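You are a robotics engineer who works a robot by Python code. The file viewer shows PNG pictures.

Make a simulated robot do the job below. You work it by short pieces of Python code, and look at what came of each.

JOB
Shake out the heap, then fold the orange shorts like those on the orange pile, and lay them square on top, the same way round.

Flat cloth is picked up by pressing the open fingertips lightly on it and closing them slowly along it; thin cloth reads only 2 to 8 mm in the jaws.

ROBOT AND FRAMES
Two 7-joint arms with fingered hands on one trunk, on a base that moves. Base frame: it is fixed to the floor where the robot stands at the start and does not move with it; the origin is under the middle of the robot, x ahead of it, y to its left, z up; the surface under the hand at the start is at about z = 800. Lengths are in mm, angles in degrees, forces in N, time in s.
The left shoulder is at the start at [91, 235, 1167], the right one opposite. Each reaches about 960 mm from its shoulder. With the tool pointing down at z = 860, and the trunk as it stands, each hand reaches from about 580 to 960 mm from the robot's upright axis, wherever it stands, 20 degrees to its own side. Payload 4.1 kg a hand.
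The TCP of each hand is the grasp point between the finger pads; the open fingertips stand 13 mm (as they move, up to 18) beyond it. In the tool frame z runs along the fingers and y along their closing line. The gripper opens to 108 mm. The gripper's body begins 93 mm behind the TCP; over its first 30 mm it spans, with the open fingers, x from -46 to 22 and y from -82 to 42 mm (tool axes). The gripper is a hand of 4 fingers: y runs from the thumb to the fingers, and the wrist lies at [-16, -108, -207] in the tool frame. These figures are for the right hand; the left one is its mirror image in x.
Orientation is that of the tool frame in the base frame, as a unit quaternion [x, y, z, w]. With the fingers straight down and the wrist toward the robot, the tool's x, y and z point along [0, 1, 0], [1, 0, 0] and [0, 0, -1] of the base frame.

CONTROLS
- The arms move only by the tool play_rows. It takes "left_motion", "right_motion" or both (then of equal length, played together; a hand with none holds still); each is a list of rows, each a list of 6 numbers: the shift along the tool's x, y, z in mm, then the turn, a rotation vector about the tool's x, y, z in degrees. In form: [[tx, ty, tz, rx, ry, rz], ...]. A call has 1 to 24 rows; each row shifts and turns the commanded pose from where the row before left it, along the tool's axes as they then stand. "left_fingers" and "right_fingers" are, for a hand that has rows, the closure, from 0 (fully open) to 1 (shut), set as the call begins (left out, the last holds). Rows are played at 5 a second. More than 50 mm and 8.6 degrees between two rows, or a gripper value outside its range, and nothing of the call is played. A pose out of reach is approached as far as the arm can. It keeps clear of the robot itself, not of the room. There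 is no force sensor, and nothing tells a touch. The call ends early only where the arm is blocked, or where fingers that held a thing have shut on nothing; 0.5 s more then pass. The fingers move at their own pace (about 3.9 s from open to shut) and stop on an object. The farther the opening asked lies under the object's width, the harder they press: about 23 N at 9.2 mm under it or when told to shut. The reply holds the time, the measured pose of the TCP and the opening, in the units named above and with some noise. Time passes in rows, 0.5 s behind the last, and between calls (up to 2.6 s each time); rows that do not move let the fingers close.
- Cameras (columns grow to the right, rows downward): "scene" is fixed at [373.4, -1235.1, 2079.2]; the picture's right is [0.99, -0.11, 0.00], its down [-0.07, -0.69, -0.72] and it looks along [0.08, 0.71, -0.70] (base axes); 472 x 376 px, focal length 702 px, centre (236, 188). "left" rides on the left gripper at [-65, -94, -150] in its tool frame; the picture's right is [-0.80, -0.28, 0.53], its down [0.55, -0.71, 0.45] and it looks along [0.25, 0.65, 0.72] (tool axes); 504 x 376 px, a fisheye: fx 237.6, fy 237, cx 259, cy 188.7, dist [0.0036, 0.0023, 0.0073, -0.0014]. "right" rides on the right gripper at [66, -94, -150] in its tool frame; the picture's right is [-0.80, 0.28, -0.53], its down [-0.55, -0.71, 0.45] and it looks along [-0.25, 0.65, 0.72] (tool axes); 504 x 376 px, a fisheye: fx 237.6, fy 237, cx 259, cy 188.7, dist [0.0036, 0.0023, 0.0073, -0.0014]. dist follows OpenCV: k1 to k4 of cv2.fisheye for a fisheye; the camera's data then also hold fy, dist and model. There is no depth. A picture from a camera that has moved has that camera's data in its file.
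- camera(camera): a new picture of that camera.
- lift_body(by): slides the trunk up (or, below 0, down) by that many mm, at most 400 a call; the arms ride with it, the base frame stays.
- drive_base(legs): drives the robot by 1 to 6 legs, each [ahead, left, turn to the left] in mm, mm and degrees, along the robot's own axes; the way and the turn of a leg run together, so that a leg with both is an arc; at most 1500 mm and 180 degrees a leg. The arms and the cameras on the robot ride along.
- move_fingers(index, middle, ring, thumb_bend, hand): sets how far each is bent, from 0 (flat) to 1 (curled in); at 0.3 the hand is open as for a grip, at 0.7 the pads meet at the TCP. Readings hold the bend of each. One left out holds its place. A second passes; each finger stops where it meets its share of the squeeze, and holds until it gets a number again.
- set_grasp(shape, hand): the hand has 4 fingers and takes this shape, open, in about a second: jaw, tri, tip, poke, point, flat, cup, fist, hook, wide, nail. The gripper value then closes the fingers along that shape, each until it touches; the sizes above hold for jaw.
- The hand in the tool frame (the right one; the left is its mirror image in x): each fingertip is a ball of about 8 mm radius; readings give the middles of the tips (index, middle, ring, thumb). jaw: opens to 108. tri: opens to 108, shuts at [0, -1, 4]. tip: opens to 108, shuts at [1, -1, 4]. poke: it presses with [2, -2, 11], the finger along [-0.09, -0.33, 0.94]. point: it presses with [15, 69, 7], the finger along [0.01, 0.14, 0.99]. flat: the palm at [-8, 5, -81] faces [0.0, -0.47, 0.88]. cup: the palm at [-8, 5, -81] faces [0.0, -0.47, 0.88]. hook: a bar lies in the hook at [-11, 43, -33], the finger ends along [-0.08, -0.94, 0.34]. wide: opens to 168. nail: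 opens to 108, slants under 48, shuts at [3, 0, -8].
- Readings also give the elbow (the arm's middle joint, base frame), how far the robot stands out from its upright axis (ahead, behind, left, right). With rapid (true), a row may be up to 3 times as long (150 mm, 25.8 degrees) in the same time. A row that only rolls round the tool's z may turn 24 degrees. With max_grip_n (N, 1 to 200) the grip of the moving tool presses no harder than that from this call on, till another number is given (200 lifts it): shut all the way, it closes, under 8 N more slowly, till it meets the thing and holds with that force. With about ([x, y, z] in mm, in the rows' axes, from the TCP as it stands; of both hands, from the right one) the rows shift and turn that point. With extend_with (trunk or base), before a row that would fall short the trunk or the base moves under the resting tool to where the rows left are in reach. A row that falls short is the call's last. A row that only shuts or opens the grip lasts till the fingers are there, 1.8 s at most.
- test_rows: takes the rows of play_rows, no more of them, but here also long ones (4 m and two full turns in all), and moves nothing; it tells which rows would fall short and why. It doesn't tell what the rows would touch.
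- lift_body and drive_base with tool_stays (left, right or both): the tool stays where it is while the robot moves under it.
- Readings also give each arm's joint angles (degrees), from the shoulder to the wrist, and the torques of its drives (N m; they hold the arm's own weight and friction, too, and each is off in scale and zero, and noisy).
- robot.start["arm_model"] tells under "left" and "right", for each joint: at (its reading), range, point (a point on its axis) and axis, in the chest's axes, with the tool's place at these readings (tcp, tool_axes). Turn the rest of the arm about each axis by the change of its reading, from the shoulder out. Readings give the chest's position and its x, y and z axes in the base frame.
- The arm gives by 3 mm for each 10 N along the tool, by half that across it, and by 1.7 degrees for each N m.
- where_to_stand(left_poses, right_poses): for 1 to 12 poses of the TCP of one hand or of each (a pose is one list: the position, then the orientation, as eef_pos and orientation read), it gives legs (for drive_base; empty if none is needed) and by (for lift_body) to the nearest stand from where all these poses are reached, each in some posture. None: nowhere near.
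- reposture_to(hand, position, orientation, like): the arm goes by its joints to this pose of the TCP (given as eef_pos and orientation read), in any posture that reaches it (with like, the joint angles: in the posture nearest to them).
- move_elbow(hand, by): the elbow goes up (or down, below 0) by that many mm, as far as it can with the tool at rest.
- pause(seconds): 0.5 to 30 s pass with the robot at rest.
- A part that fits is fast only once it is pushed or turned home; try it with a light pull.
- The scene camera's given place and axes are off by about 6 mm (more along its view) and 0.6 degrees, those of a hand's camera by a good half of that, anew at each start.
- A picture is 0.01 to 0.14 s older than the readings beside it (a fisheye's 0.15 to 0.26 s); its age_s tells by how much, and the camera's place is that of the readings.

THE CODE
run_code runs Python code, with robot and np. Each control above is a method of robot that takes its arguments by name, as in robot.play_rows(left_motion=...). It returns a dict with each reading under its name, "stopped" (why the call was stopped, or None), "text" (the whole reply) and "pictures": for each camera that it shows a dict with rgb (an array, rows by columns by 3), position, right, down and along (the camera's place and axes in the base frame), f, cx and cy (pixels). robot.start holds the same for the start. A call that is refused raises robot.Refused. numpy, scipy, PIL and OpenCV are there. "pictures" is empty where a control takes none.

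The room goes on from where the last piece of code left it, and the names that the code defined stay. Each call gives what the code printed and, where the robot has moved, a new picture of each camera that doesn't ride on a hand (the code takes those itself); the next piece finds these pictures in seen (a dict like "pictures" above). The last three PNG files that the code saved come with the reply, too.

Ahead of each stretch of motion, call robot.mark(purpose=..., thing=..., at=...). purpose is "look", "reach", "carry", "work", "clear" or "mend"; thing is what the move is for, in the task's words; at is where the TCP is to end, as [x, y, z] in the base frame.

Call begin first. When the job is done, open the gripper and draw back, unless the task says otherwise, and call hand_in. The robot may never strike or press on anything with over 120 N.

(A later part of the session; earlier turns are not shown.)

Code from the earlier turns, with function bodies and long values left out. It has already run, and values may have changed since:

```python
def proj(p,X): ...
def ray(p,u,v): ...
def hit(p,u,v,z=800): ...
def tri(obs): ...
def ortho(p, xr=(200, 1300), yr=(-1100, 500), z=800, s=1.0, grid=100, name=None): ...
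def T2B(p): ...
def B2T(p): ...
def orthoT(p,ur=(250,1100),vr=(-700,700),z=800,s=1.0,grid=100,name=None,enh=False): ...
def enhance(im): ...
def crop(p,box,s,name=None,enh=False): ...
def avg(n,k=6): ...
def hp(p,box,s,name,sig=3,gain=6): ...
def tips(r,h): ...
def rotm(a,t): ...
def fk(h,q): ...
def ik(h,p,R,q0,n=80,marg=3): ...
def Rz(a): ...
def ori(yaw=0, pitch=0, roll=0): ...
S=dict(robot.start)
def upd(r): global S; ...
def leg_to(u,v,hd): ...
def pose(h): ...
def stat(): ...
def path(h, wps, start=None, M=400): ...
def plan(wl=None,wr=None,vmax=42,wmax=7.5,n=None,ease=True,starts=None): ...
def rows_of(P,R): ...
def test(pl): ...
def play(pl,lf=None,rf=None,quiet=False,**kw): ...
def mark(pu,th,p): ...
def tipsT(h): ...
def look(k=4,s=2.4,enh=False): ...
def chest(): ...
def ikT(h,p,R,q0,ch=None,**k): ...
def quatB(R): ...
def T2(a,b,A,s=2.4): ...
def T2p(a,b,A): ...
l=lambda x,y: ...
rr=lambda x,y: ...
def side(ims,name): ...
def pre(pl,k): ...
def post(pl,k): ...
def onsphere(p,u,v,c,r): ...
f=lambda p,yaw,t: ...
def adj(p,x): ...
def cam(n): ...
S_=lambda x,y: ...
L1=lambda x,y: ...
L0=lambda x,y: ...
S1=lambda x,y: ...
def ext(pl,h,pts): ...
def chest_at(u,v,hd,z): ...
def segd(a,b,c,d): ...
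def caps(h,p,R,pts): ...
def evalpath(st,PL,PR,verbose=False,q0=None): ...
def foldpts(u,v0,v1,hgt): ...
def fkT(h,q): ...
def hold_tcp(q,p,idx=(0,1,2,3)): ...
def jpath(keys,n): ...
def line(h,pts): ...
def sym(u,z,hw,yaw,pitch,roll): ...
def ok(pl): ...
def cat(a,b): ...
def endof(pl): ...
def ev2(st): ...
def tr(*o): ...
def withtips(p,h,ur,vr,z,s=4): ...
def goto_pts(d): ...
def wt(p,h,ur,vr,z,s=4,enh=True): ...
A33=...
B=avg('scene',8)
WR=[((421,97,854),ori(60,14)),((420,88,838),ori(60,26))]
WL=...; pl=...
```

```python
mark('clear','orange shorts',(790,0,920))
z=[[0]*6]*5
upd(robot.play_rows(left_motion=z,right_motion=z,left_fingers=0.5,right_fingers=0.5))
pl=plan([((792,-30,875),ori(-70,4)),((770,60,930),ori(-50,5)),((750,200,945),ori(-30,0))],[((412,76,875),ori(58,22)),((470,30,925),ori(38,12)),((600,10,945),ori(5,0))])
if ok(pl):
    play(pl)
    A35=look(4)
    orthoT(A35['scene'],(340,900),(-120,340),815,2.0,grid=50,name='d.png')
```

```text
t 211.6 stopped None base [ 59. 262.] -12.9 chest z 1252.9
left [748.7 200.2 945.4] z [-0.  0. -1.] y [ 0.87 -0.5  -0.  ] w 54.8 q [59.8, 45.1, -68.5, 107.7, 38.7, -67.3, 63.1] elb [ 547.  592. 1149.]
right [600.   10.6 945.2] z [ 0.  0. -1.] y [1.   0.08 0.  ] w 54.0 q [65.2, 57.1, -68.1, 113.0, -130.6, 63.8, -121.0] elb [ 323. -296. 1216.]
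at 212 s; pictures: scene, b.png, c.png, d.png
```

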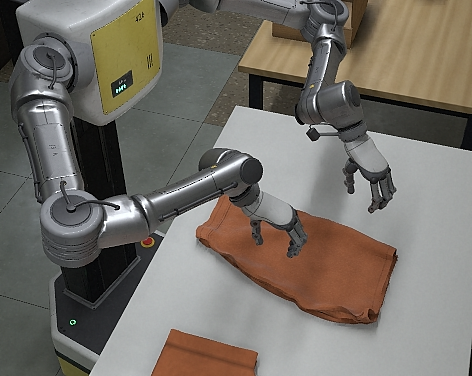

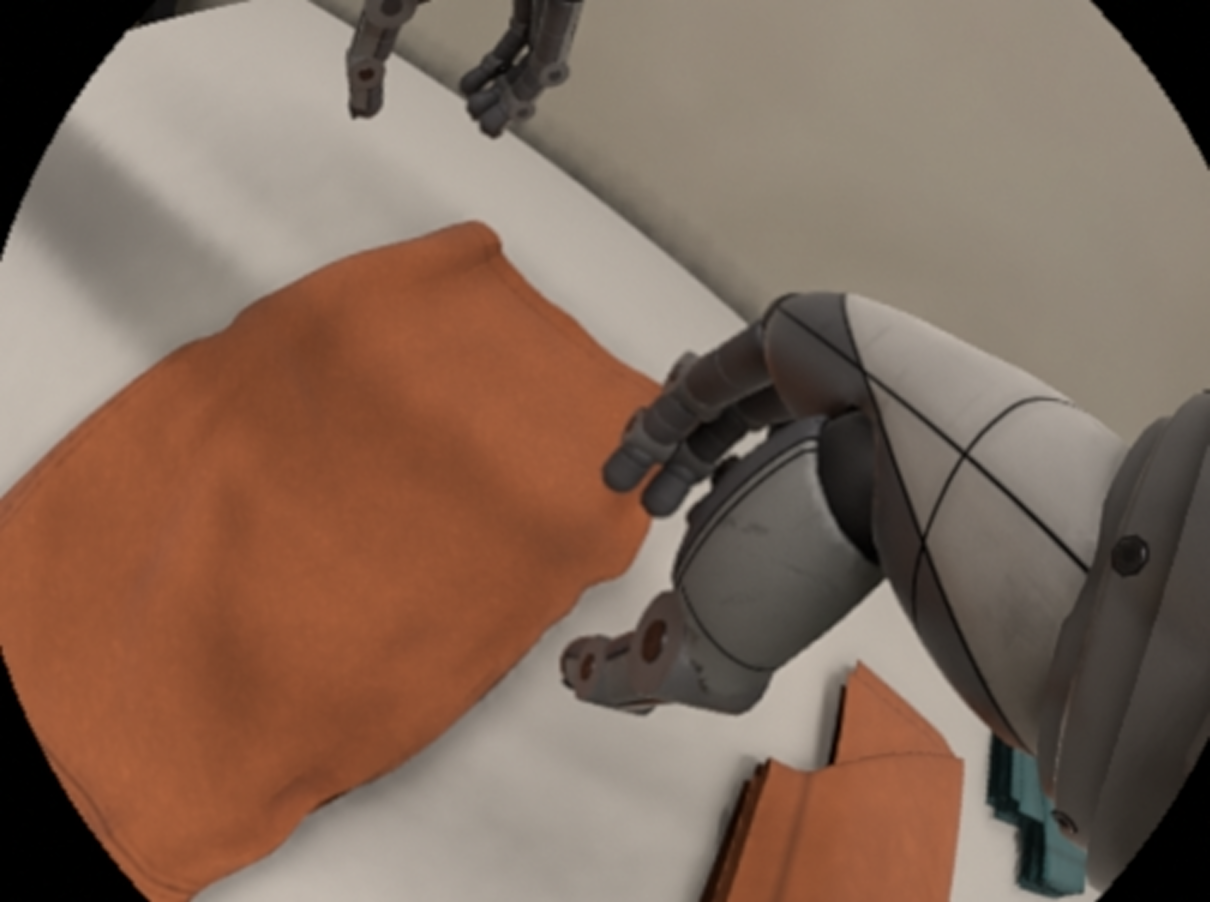

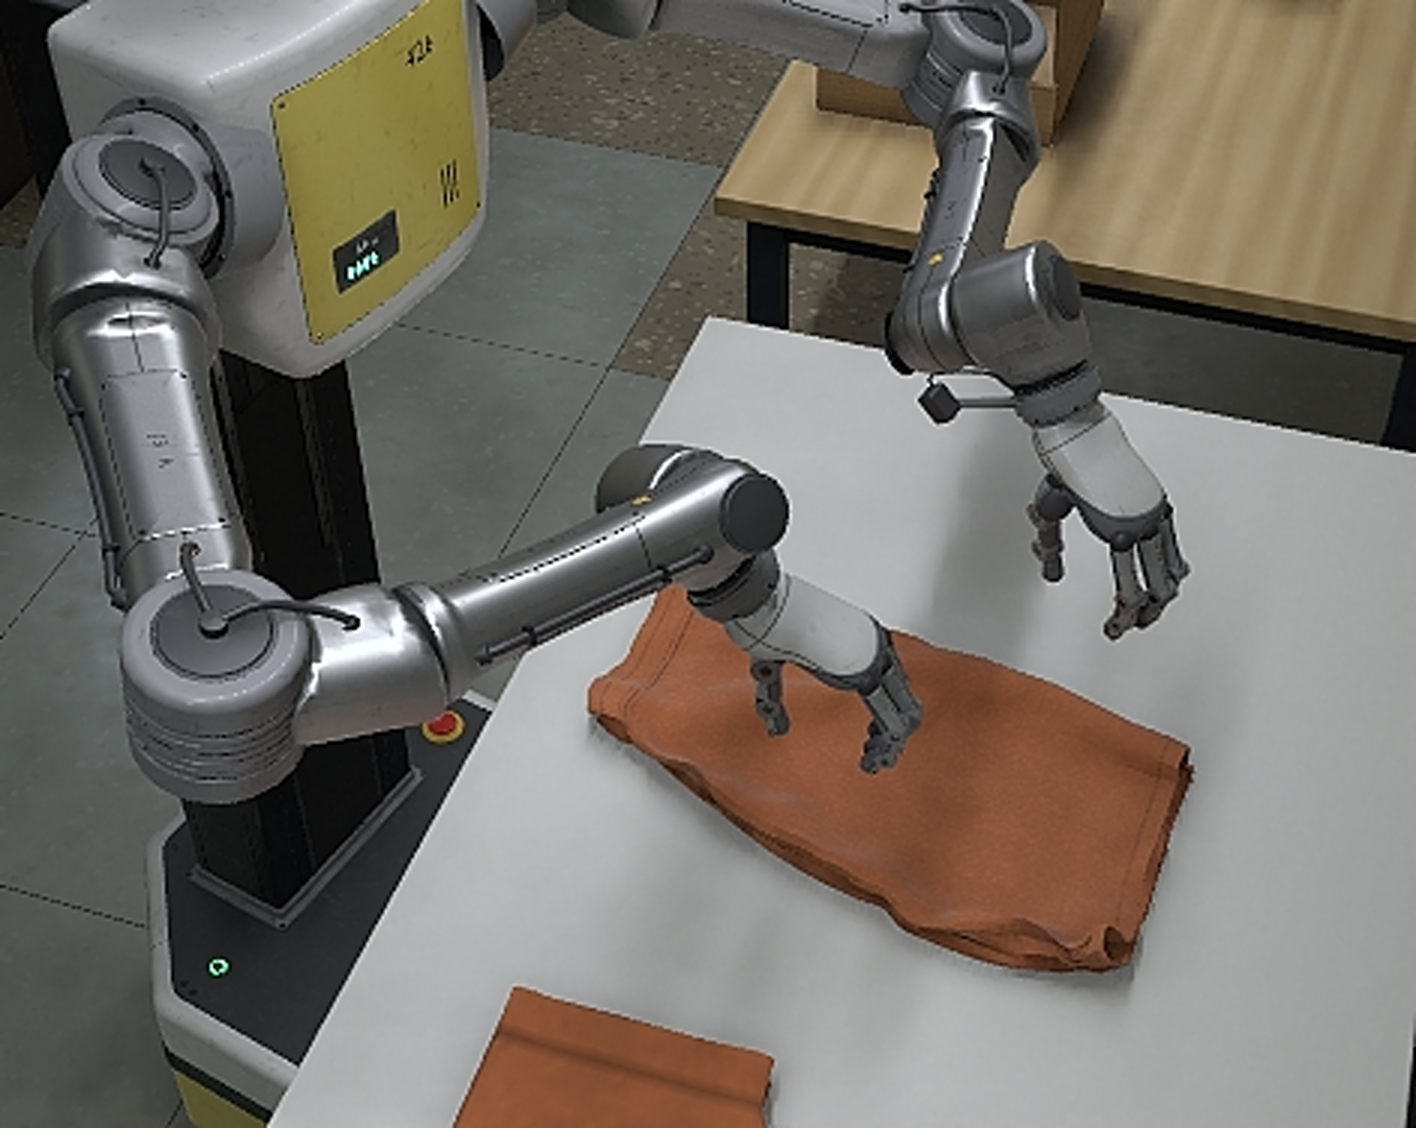

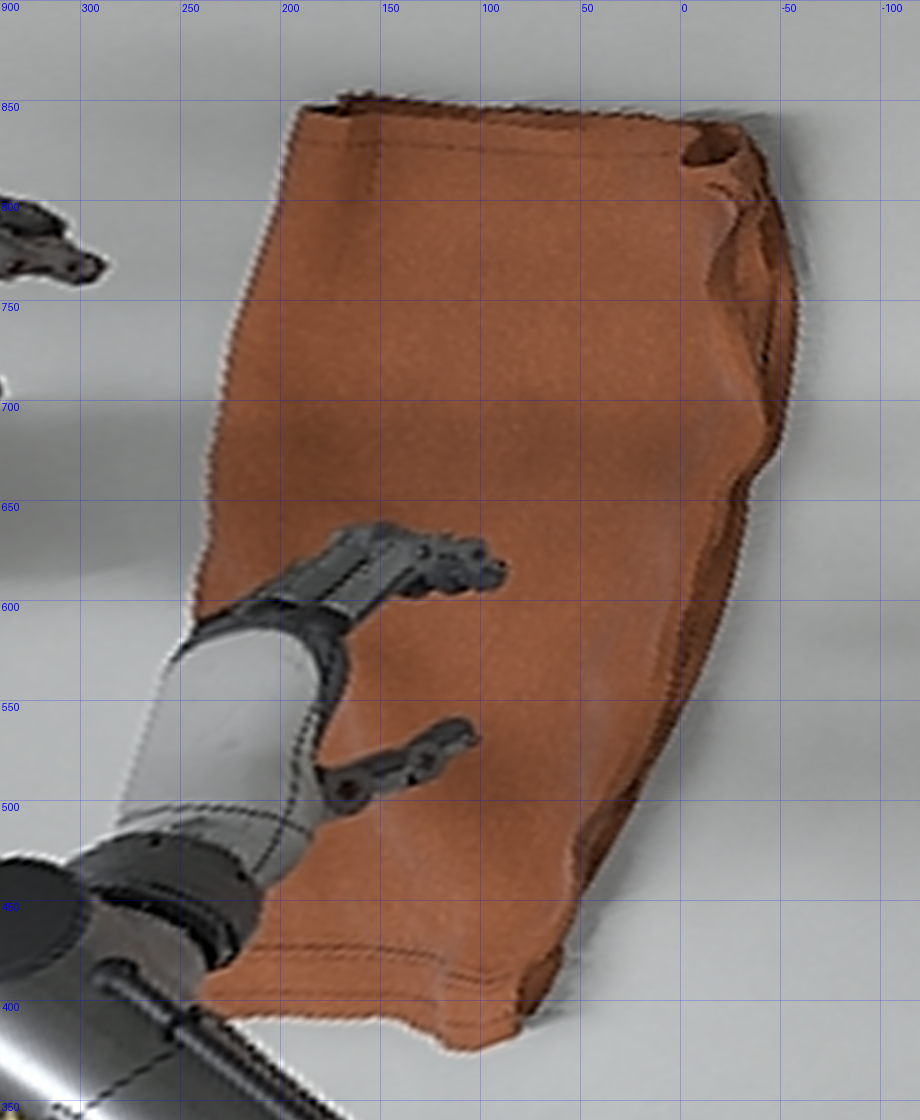

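```python
L_=avg('left',8);B=avg('scene',8)
crop(L_,(0,0,504,376),2.6,'a.png',True)
crop(B,(185,185,410,335),6,'b.png',True)
side([orthoT(L_,(340,900),(-120,300),815,1.5,grid=50),orthoT(A35['right'],(340,900),(-120,300),815,1.5,grid=50)],'c.png')
```

```text
at 212 s; pictures: a.png, b.png, c.png
```

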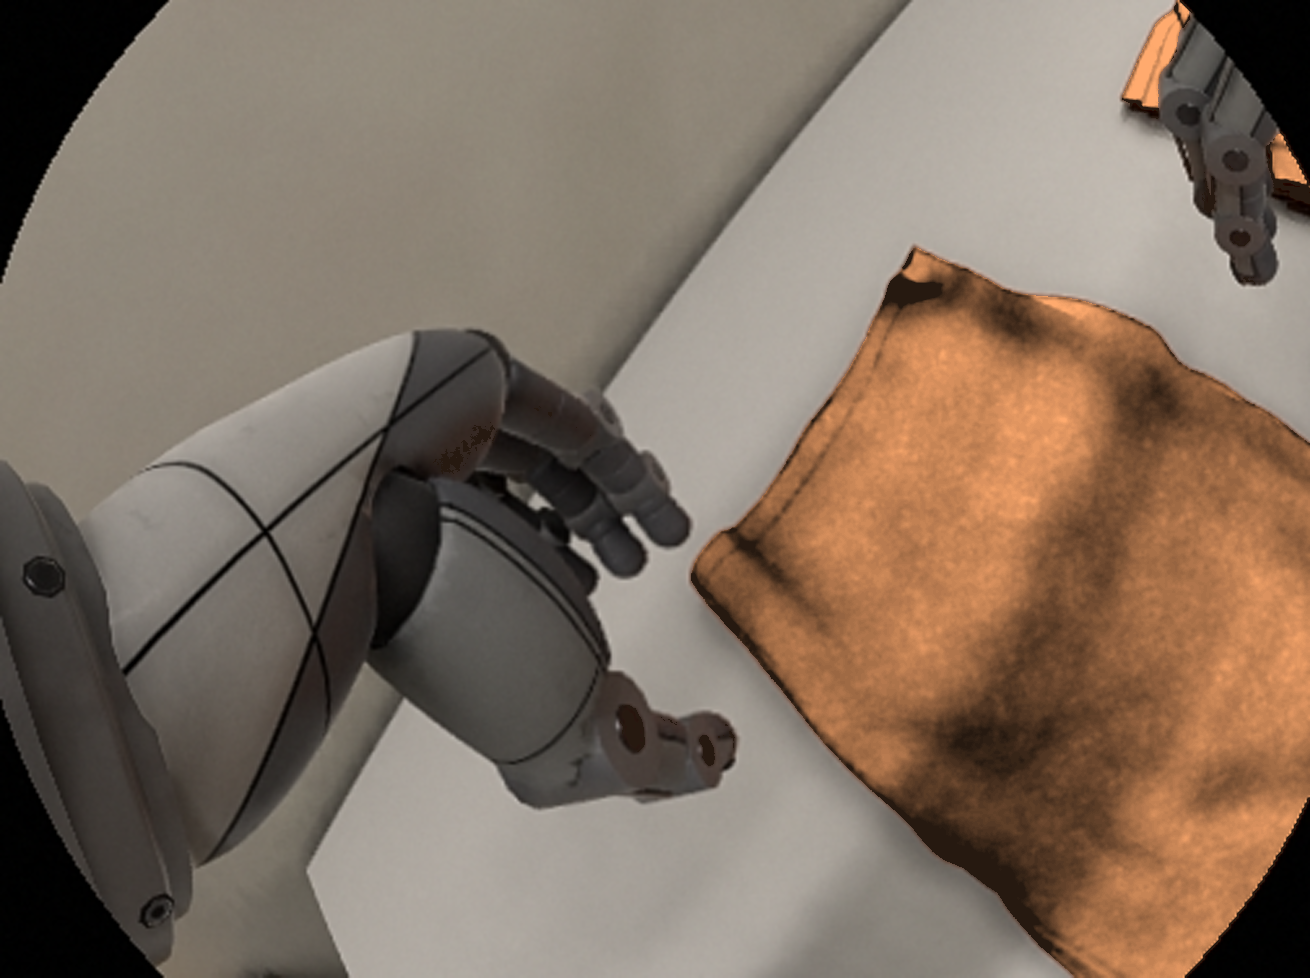

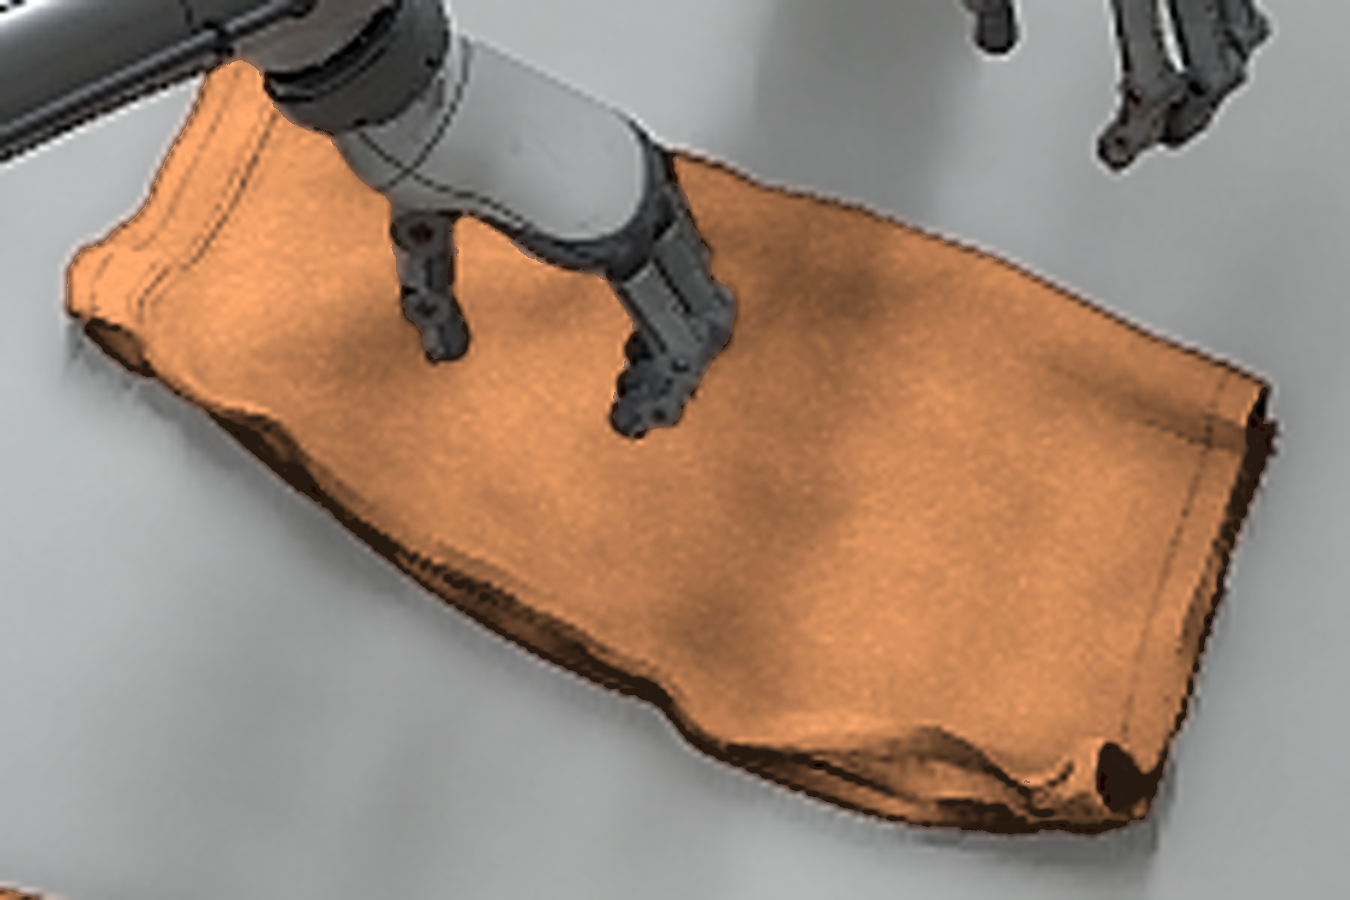

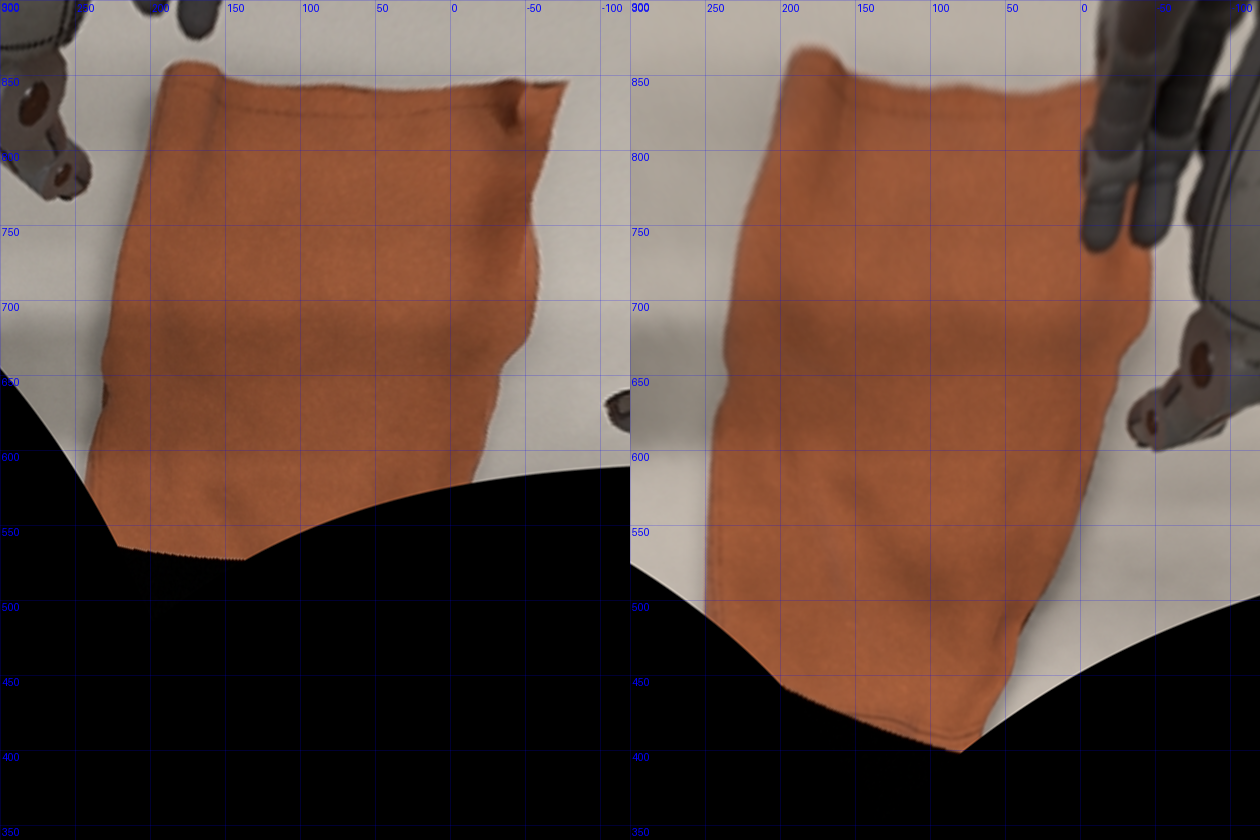

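```python
qn={h:np.array(S[h+'_joint angles']) for h in('left','right')}
PL=[((780,150,900),ori(-12)),((822,152,814),ori(-12)),((770,152,915),ori(-12,5)),((655,158,950),ori(-12,10)),((495,162,840),ori(-12,15)),((640,205,815),ori(-8))]
PR=[((780,0,900),ori(12)),((820,-3,814),ori(12)),((770,-3,915),ori(12,5)),((655,0,950),ori(12,10)),((495,5,840),ori(12,15)),((640,0,815),ori(8))]
for st in[(20,70,0,1252),(40,70,0,1252),(60,70,0,1252),(40,40,0,1252),(30,70,0,1220)]:
    print(st,evalpath(st,PL,PR,st==(40,70,0,1252),qn),ev2(st))
```

```text
(20, 70, 0, 1252) (np.float64(3.0), 16) 43
left [780 150 900] [ 60.  36. -70.  91.  36. -63.  63.] 0.0
right [780   0 900] [  86.   37.  -99.   72. -113.   39. -122.] 0.0
left [822 152 814] [ 57.  27. -70.  70.  34. -51.  55.] 0.0
right [820  -3 814] [  78.   28. -103.   51. -104.   29. -135.] 0.1
left [770 152 915] [ 56.  37. -67.  96.  29. -64.  65.] 0.0
right [770  -3 915] [  88.   40. -101.   80. -124.   40. -109.] 0.1
left [655 158 950] [ 52.  47. -71. 123.  17. -76.  79.] 0.0
right [655   0 950] [  87.   49.  -94.  112. -143.   60.  -88.] 0.2
left [495 162 840] [ 16.  38. -69. 130. -21. -78.  71.] 0.0
right [495   5 840] [ 104.    4. -139.  128. -161.   84.  -14.] 0.7
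left [640 205 815] [ 35.  41. -63. 111.  15. -72.  67.] 0.0
right [640   0 815] [  82.   37. -105.   98. -142.   53.  -82.] 0.0
(40, 70, 0, 1252) (np.float64(0.7), 16) 51
(60, 70, 0, 1252) (np.float64(1.2), 16) 57
(40, 40, 0, 1252) (np.float64(0.9), 16) 48
(30, 70, 0, 1220) (np.float64(1.2), 16) 52
at 212 s; pictures: none, as the robot has not moved
```

```python
mark('reach','hems of the orange shorts',(820,152,865))
upd(robot.drive_base(legs=[leg_to(32,70,0)]));stat()
pl=plan([((790,156,915),ori(-14)),((820,154,866),ori(-14))],[((760,-15,925),ori(15)),((818,-2,872),ori(12))])
if ok(pl):
    play(pl,lf=0.48,rf=0.48)
    A36=look(4)
    side([wt(A36['left'],'left',(750,890),(80,220),815,4,False),wt(A36['right'],'right',(750,890),(-70,70),815,4,False)],'d.png')
    crop(A36['left'],(0,0,504,376),2.4,'a.png');crop(A36['right'],(0,0,504,376),2.4,'b.png')
```

```text
t 213.7 stopped None base [37. 73.] -0.1 chest z 1252.9
left [717.6 163.3 945.3] z [-0.  0. -1.] y [ 0.96 -0.29 -0.  ] w 54.8 q [59.7, 45.1, -68.5, 107.7, 38.6, -67.4, 63.2] elb [ 433.  501. 1149.]
right [615.3 -55.  945.3] z [ 0. -0. -1.] y [0.95 0.31 0.  ] w 54.0 q [65.3, 57.0, -68.2, 112.9, -130.5, 64.0, -121.1] elb [ 413. -415. 1217.]
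t 216.2 stopped None base [37. 73.] -0.1 chest z 1253.3
left [819.6 155.  866.1] z [ 0.  0. -1.] y [ 0.97 -0.24  0.  ] w 55.9 q [61.2, 31.9, -71.4, 77.2, 39.5, -53.6, 54.9] elb [ 459.  422. 1119.]
right [818.3  -2.  872.8] z [-0.   -0.01 -1.  ] y [ 0.98  0.21 -0.  ] w 55.9 q [69.2, 31.7, -69.8, 59.0, -123.6, 48.9, -142.8] elb [ 482. -267. 1169.]
at 216 s; pictures: scene, d.png, a.png, b.png
```

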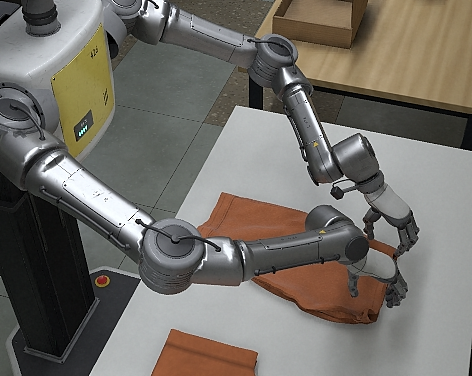

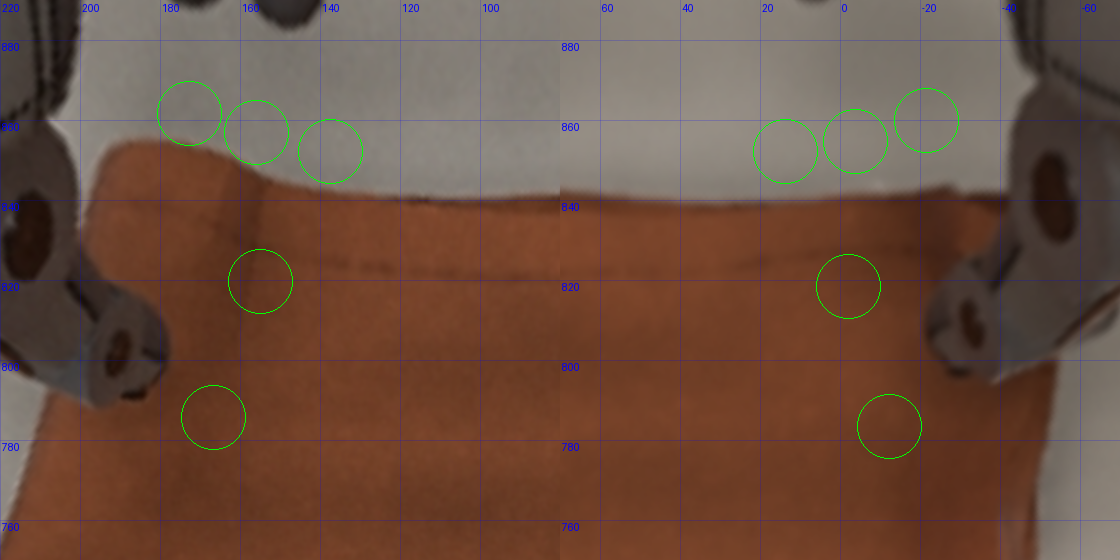

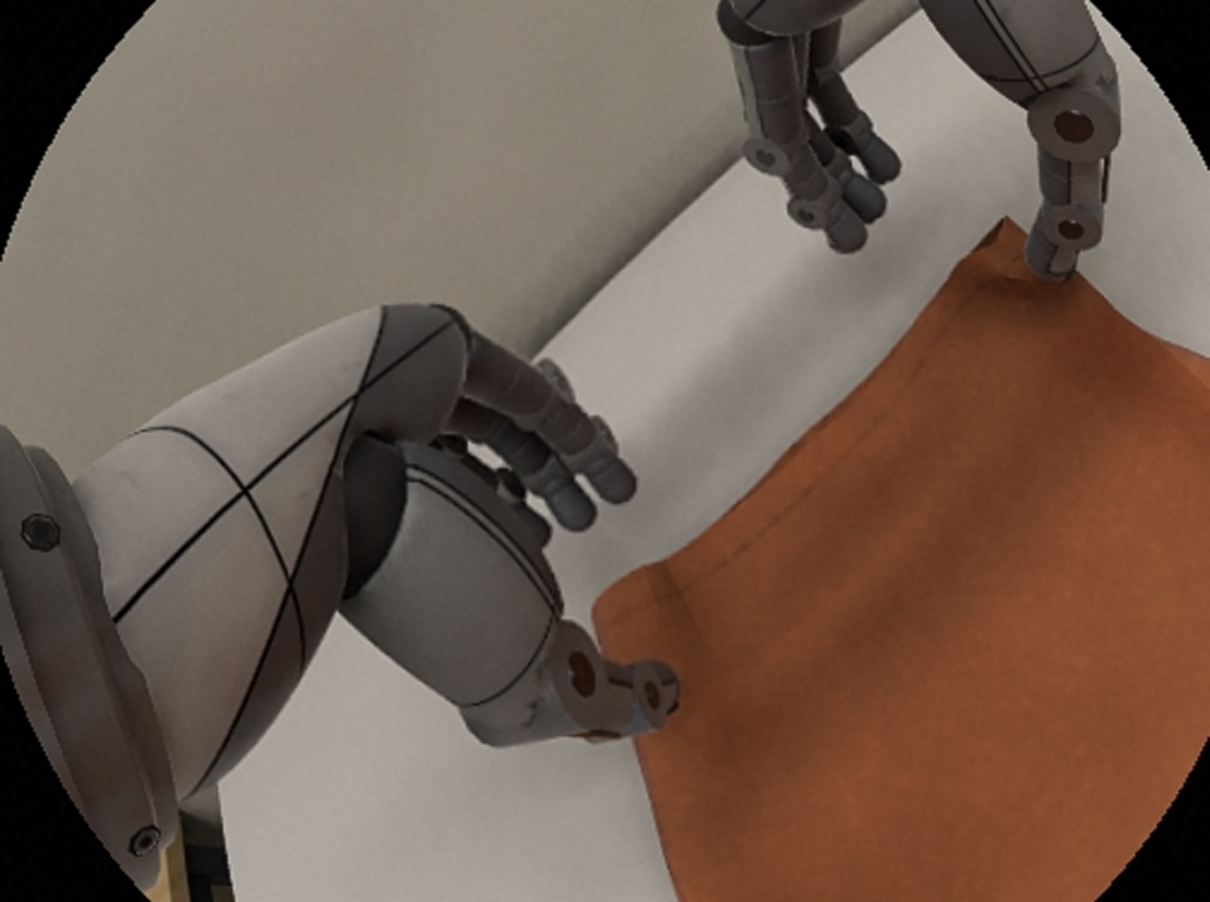

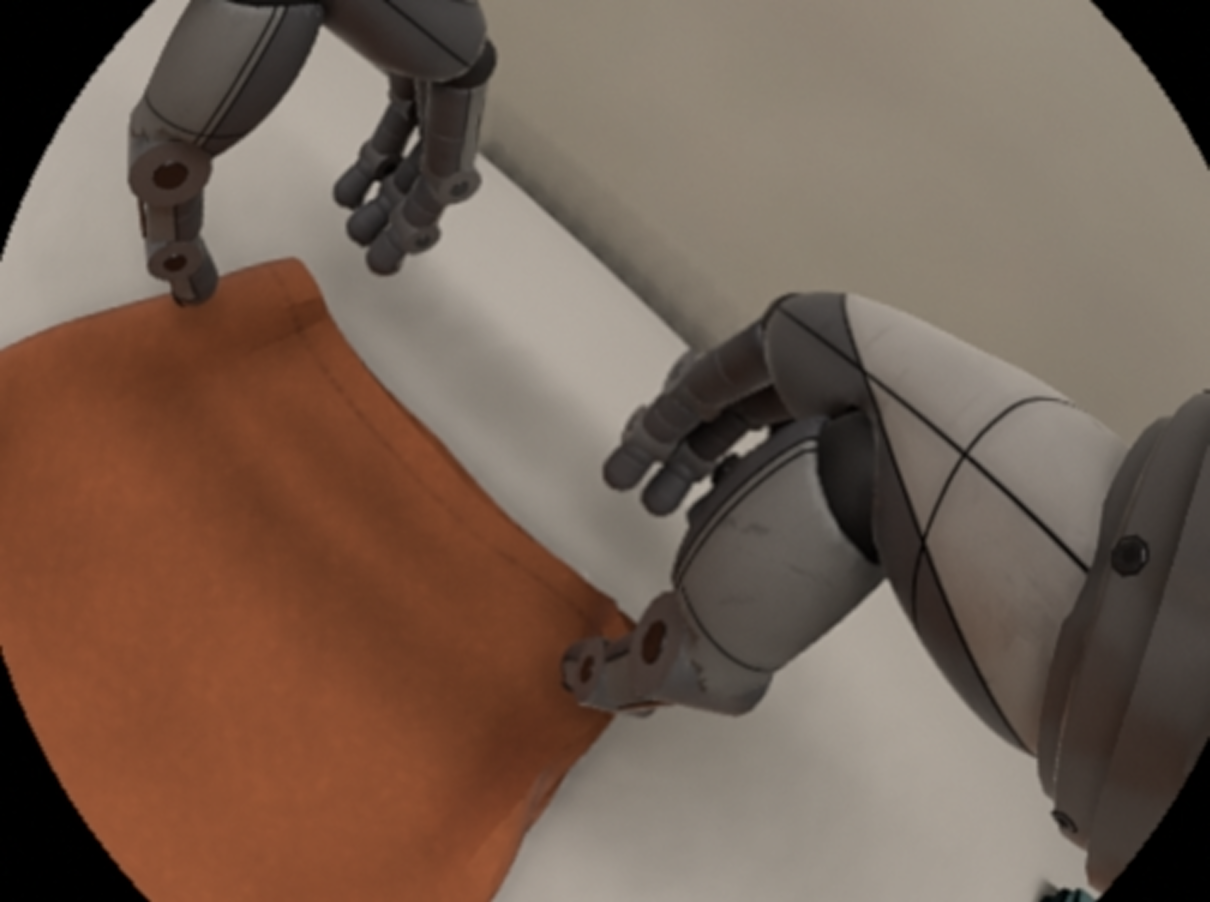

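```python
mark('reach','hems of the orange shorts',(829,147,814))
pl=goto_pts({'left':([(827,149,850),(829,147,832),(829,147,821),(829,147,813.5)],ori(-13)),'right':([(825,0,853),(827,1,832),(827,1,821),(827,1,813.5)],ori(12))})
if ok(pl):
    play(pl,quiet=True)
    z=[[0]*6]*2
    r=upd(robot.play_rows(left_motion=z,right_motion=z,left_fingers=1,right_fingers=1));stat()
    mark('work','orange shorts: cross fold',(785,147,890))
    pl=plan([((818,147,848),ori(-13)),((785,147,890),ori(-13,3))],[((816,1,848),ori(12)),((783,1,890),ori(12,3))],vmax=25)
    play(pl)
    A37=look(3)
```

```text
t 221.2 stopped None base [37. 73.] -0.1 chest z 1253.4
left [828.8 146.5 815.7] z [-0.  0. -1.] y [ 0.97 -0.22 -0.  ] w 0.0 q [59.2, 26.0, -72.3, 66.7, 37.3, -48.6, 54.3] elb [ 457.  389. 1093.]
right [827.4   2.  816.1] z [ 0.    0.01 -1.  ] y [0.98 0.2  0.  ] w 0.0 q [66.2, 26.1, -70.3, 48.3, -123.3, 42.0, -146.7] elb [ 479. -238. 1137.]
t 222.7 stopped None base [37. 73.] -0.1 chest z 1252.9
left [785.7 147.2 887.5] z [ 0.05 -0.02 -1.  ] y [ 0.97 -0.22  0.05] w 0.0 q [58.1, 35.3, -69.5, 89.0, 31.7, -59.2, 62.8] elb [ 445.  448. 1110.]
right [7.830e+02 1.000e-01 8.873e+02] z [ 0.05  0.01 -1.  ] y [0.98 0.21 0.05] w 0.0 q [68.1, 37.0, -69.9, 73.7, -131.6, 52.1, -131.0] elb [ 472. -300. 1174.]
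at 223 s; pictures: scene, a.png, b.png, c.png
```

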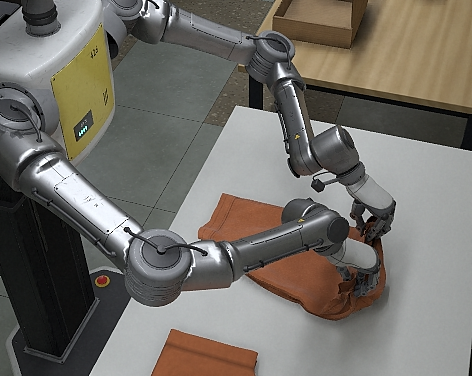

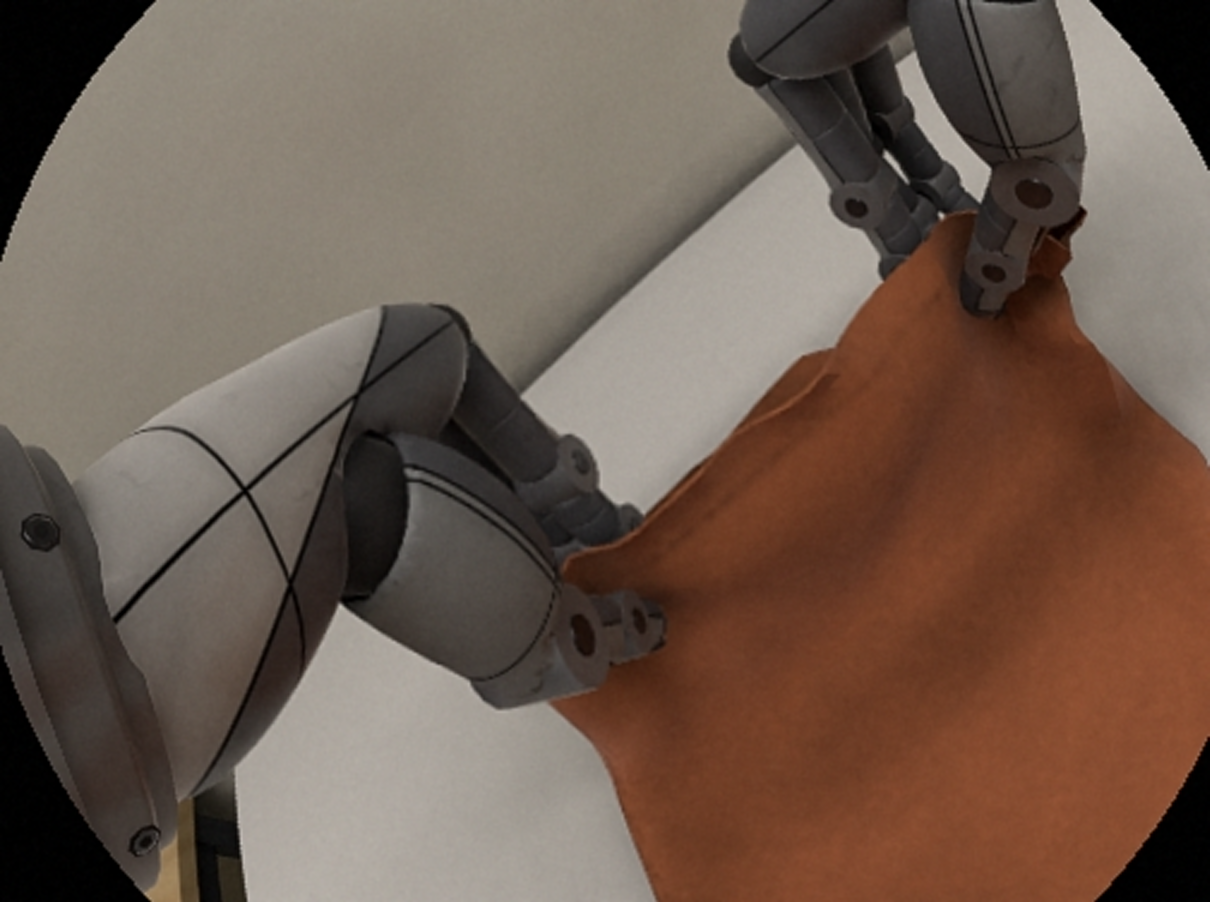

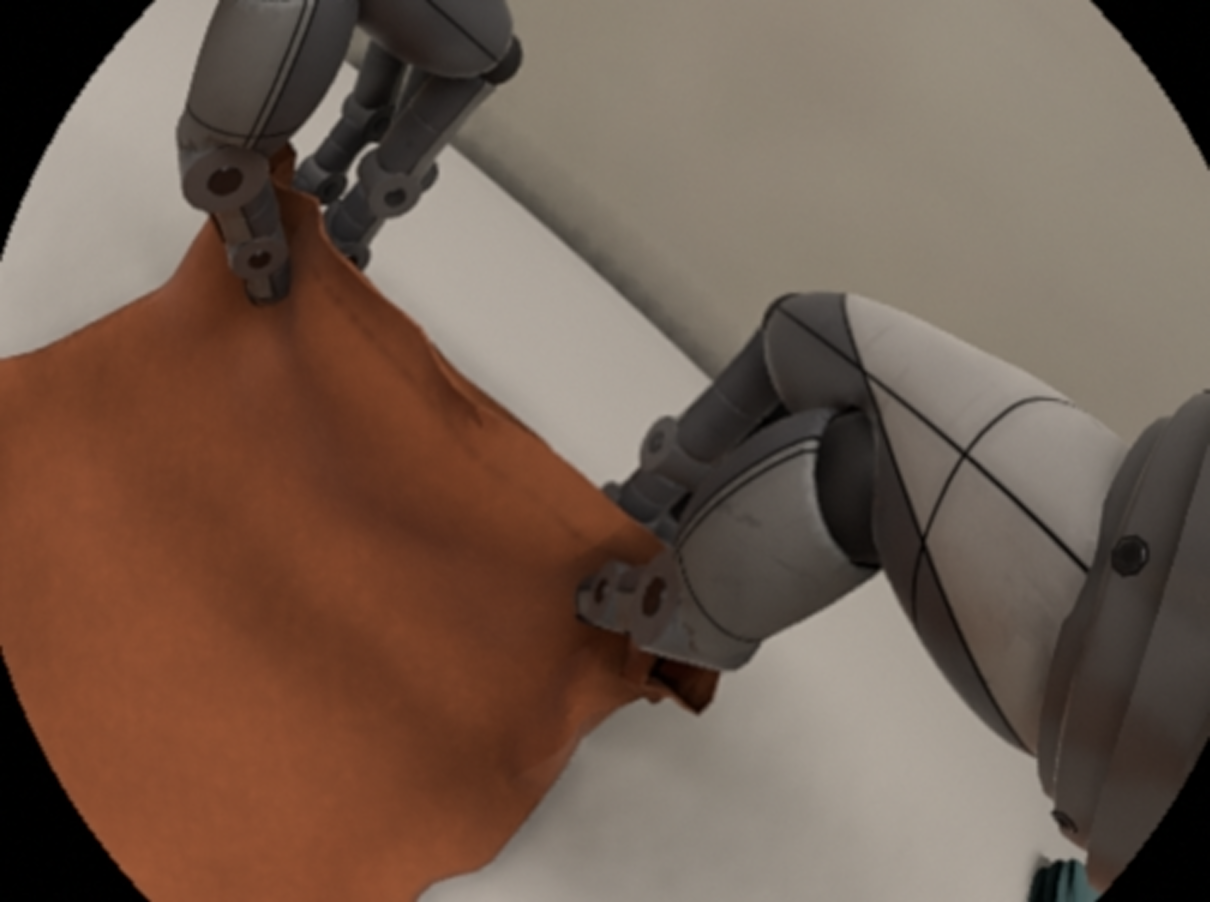

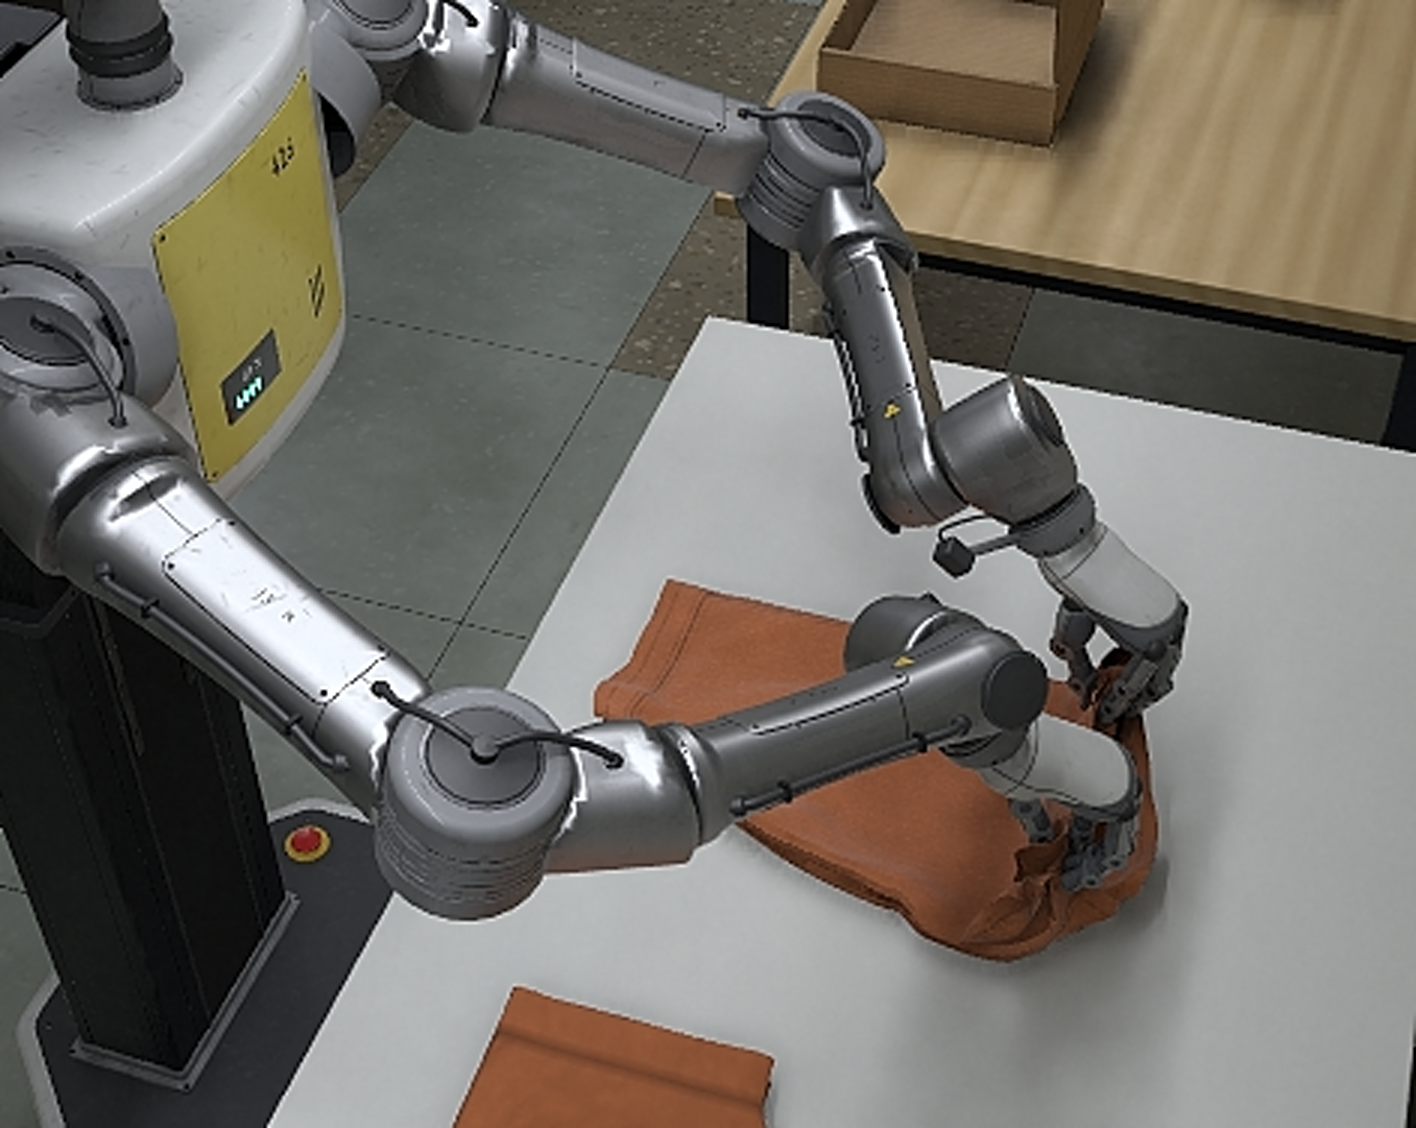

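```python
B=avg('scene',12)
crop(B,(300,200,410,330),9,'a.png',True)
crop(B,(300,200,410,330),9,'b.png',False)
orthoT(B,(340,900),(-120,340),815,2.0,grid=50,name='c.png')
```

```text
at 223 s; pictures: a.png, b.png, c.png
```

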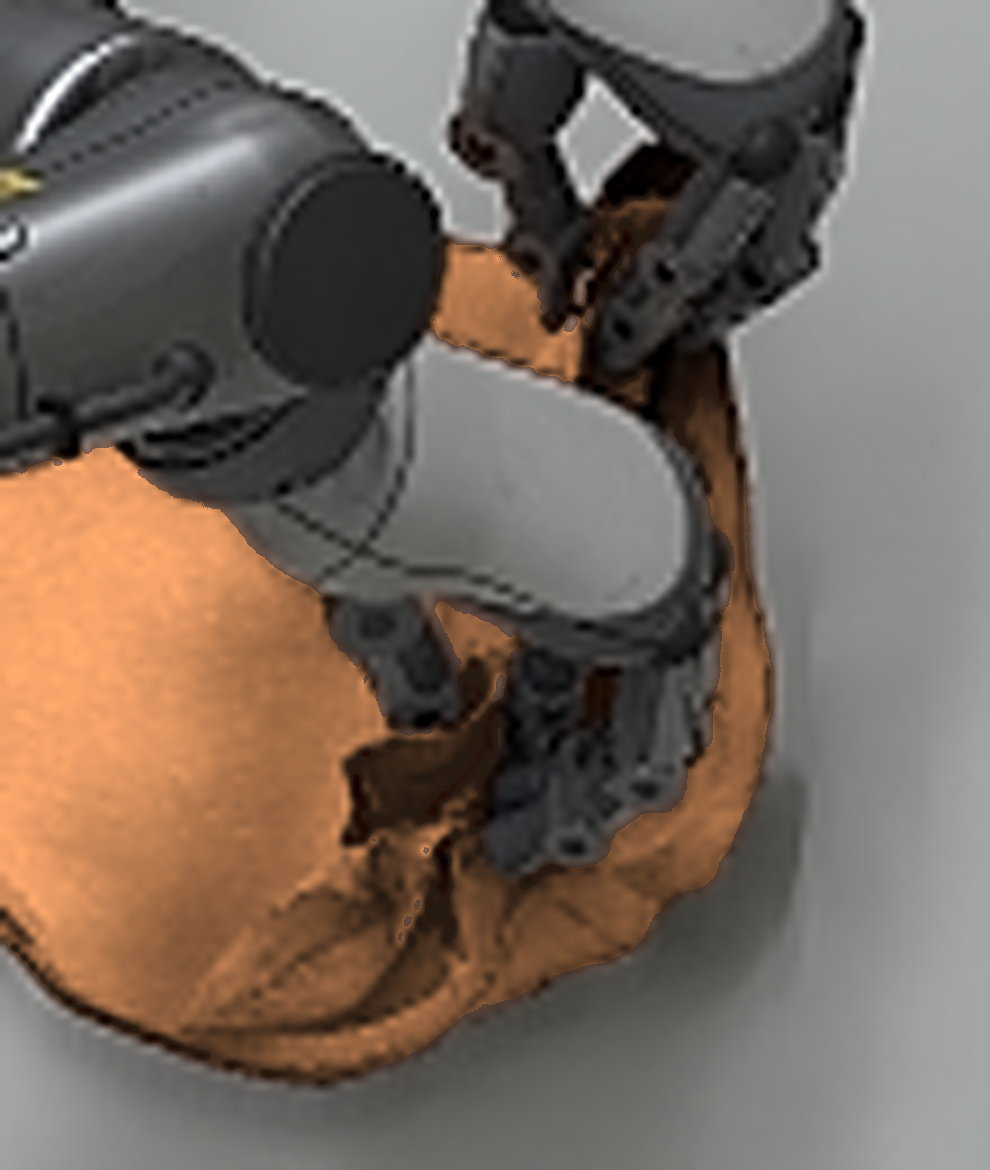

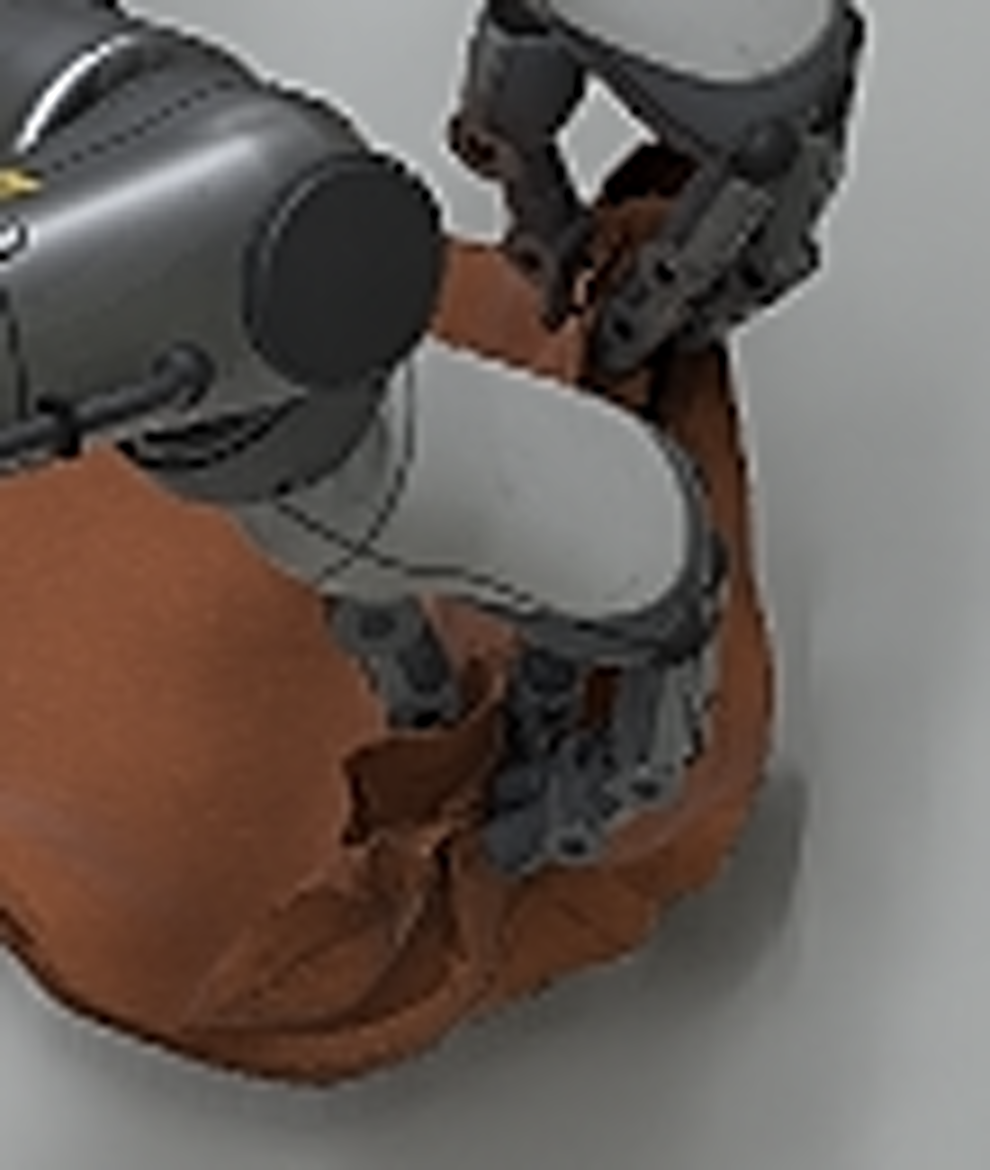

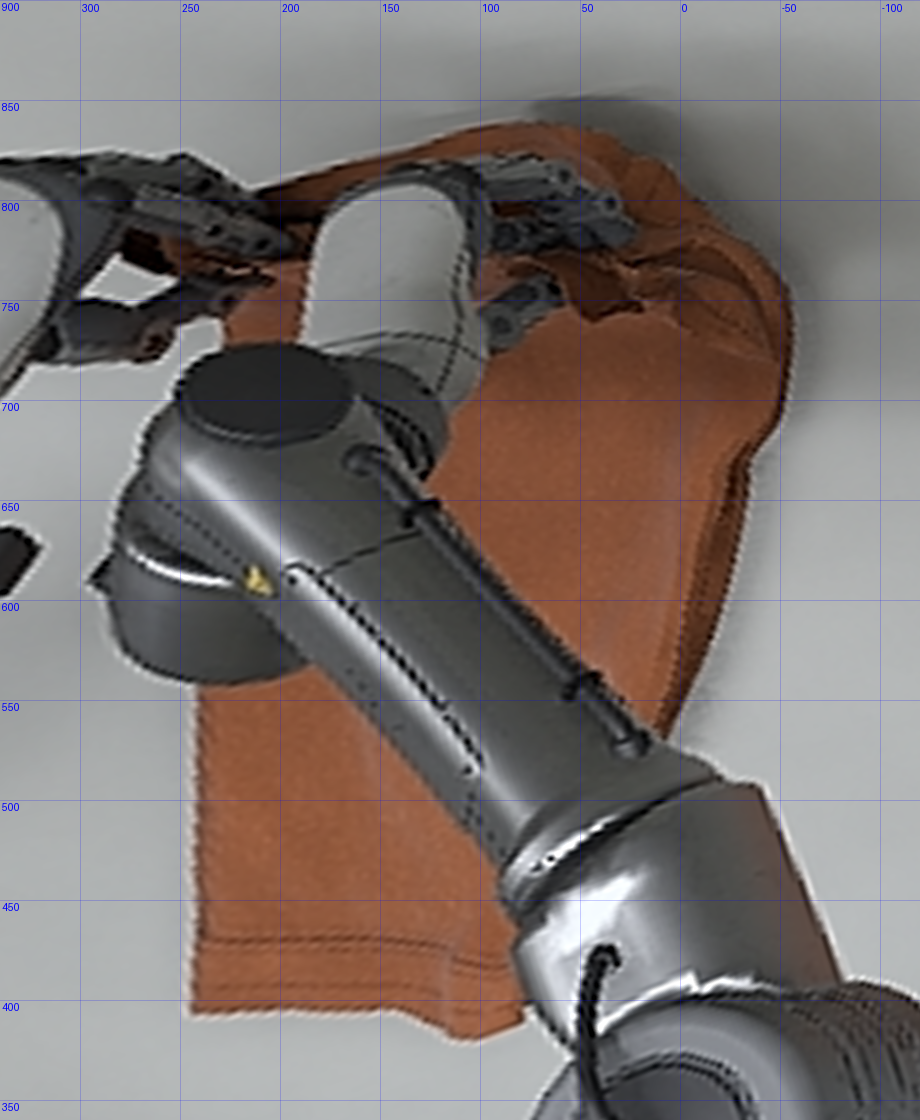

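```python
mark('work','orange shorts: cross fold',(520,155,862))
WL=[((730,149,925),ori(-14,6)),((655,151,938),ori(-15,9)),((575,154,910),ori(-17,12)),((522,156,862),ori(-18,15))]
WR=[((727,3,925),ori(14,6)),((651,5,938),ori(16,9)),((570,8,910),ori(19,12)),((517,10,862),ori(21,15))]
pl=plan(WL,WR,vmax=32)
if ok(pl):
    play(pl)
    A38=look(3)
```

```text
TEST: right hand would fall short: row 10, 11 (row 10: joint 5 at its end (1 is at the shoulder); short by 15.0 mm and 1.0 degrees; another posture of the arm reaches the last pose; with extend_with the robot looks for a place from which the rows are in reach)
at 223 s; pictures: scene
```

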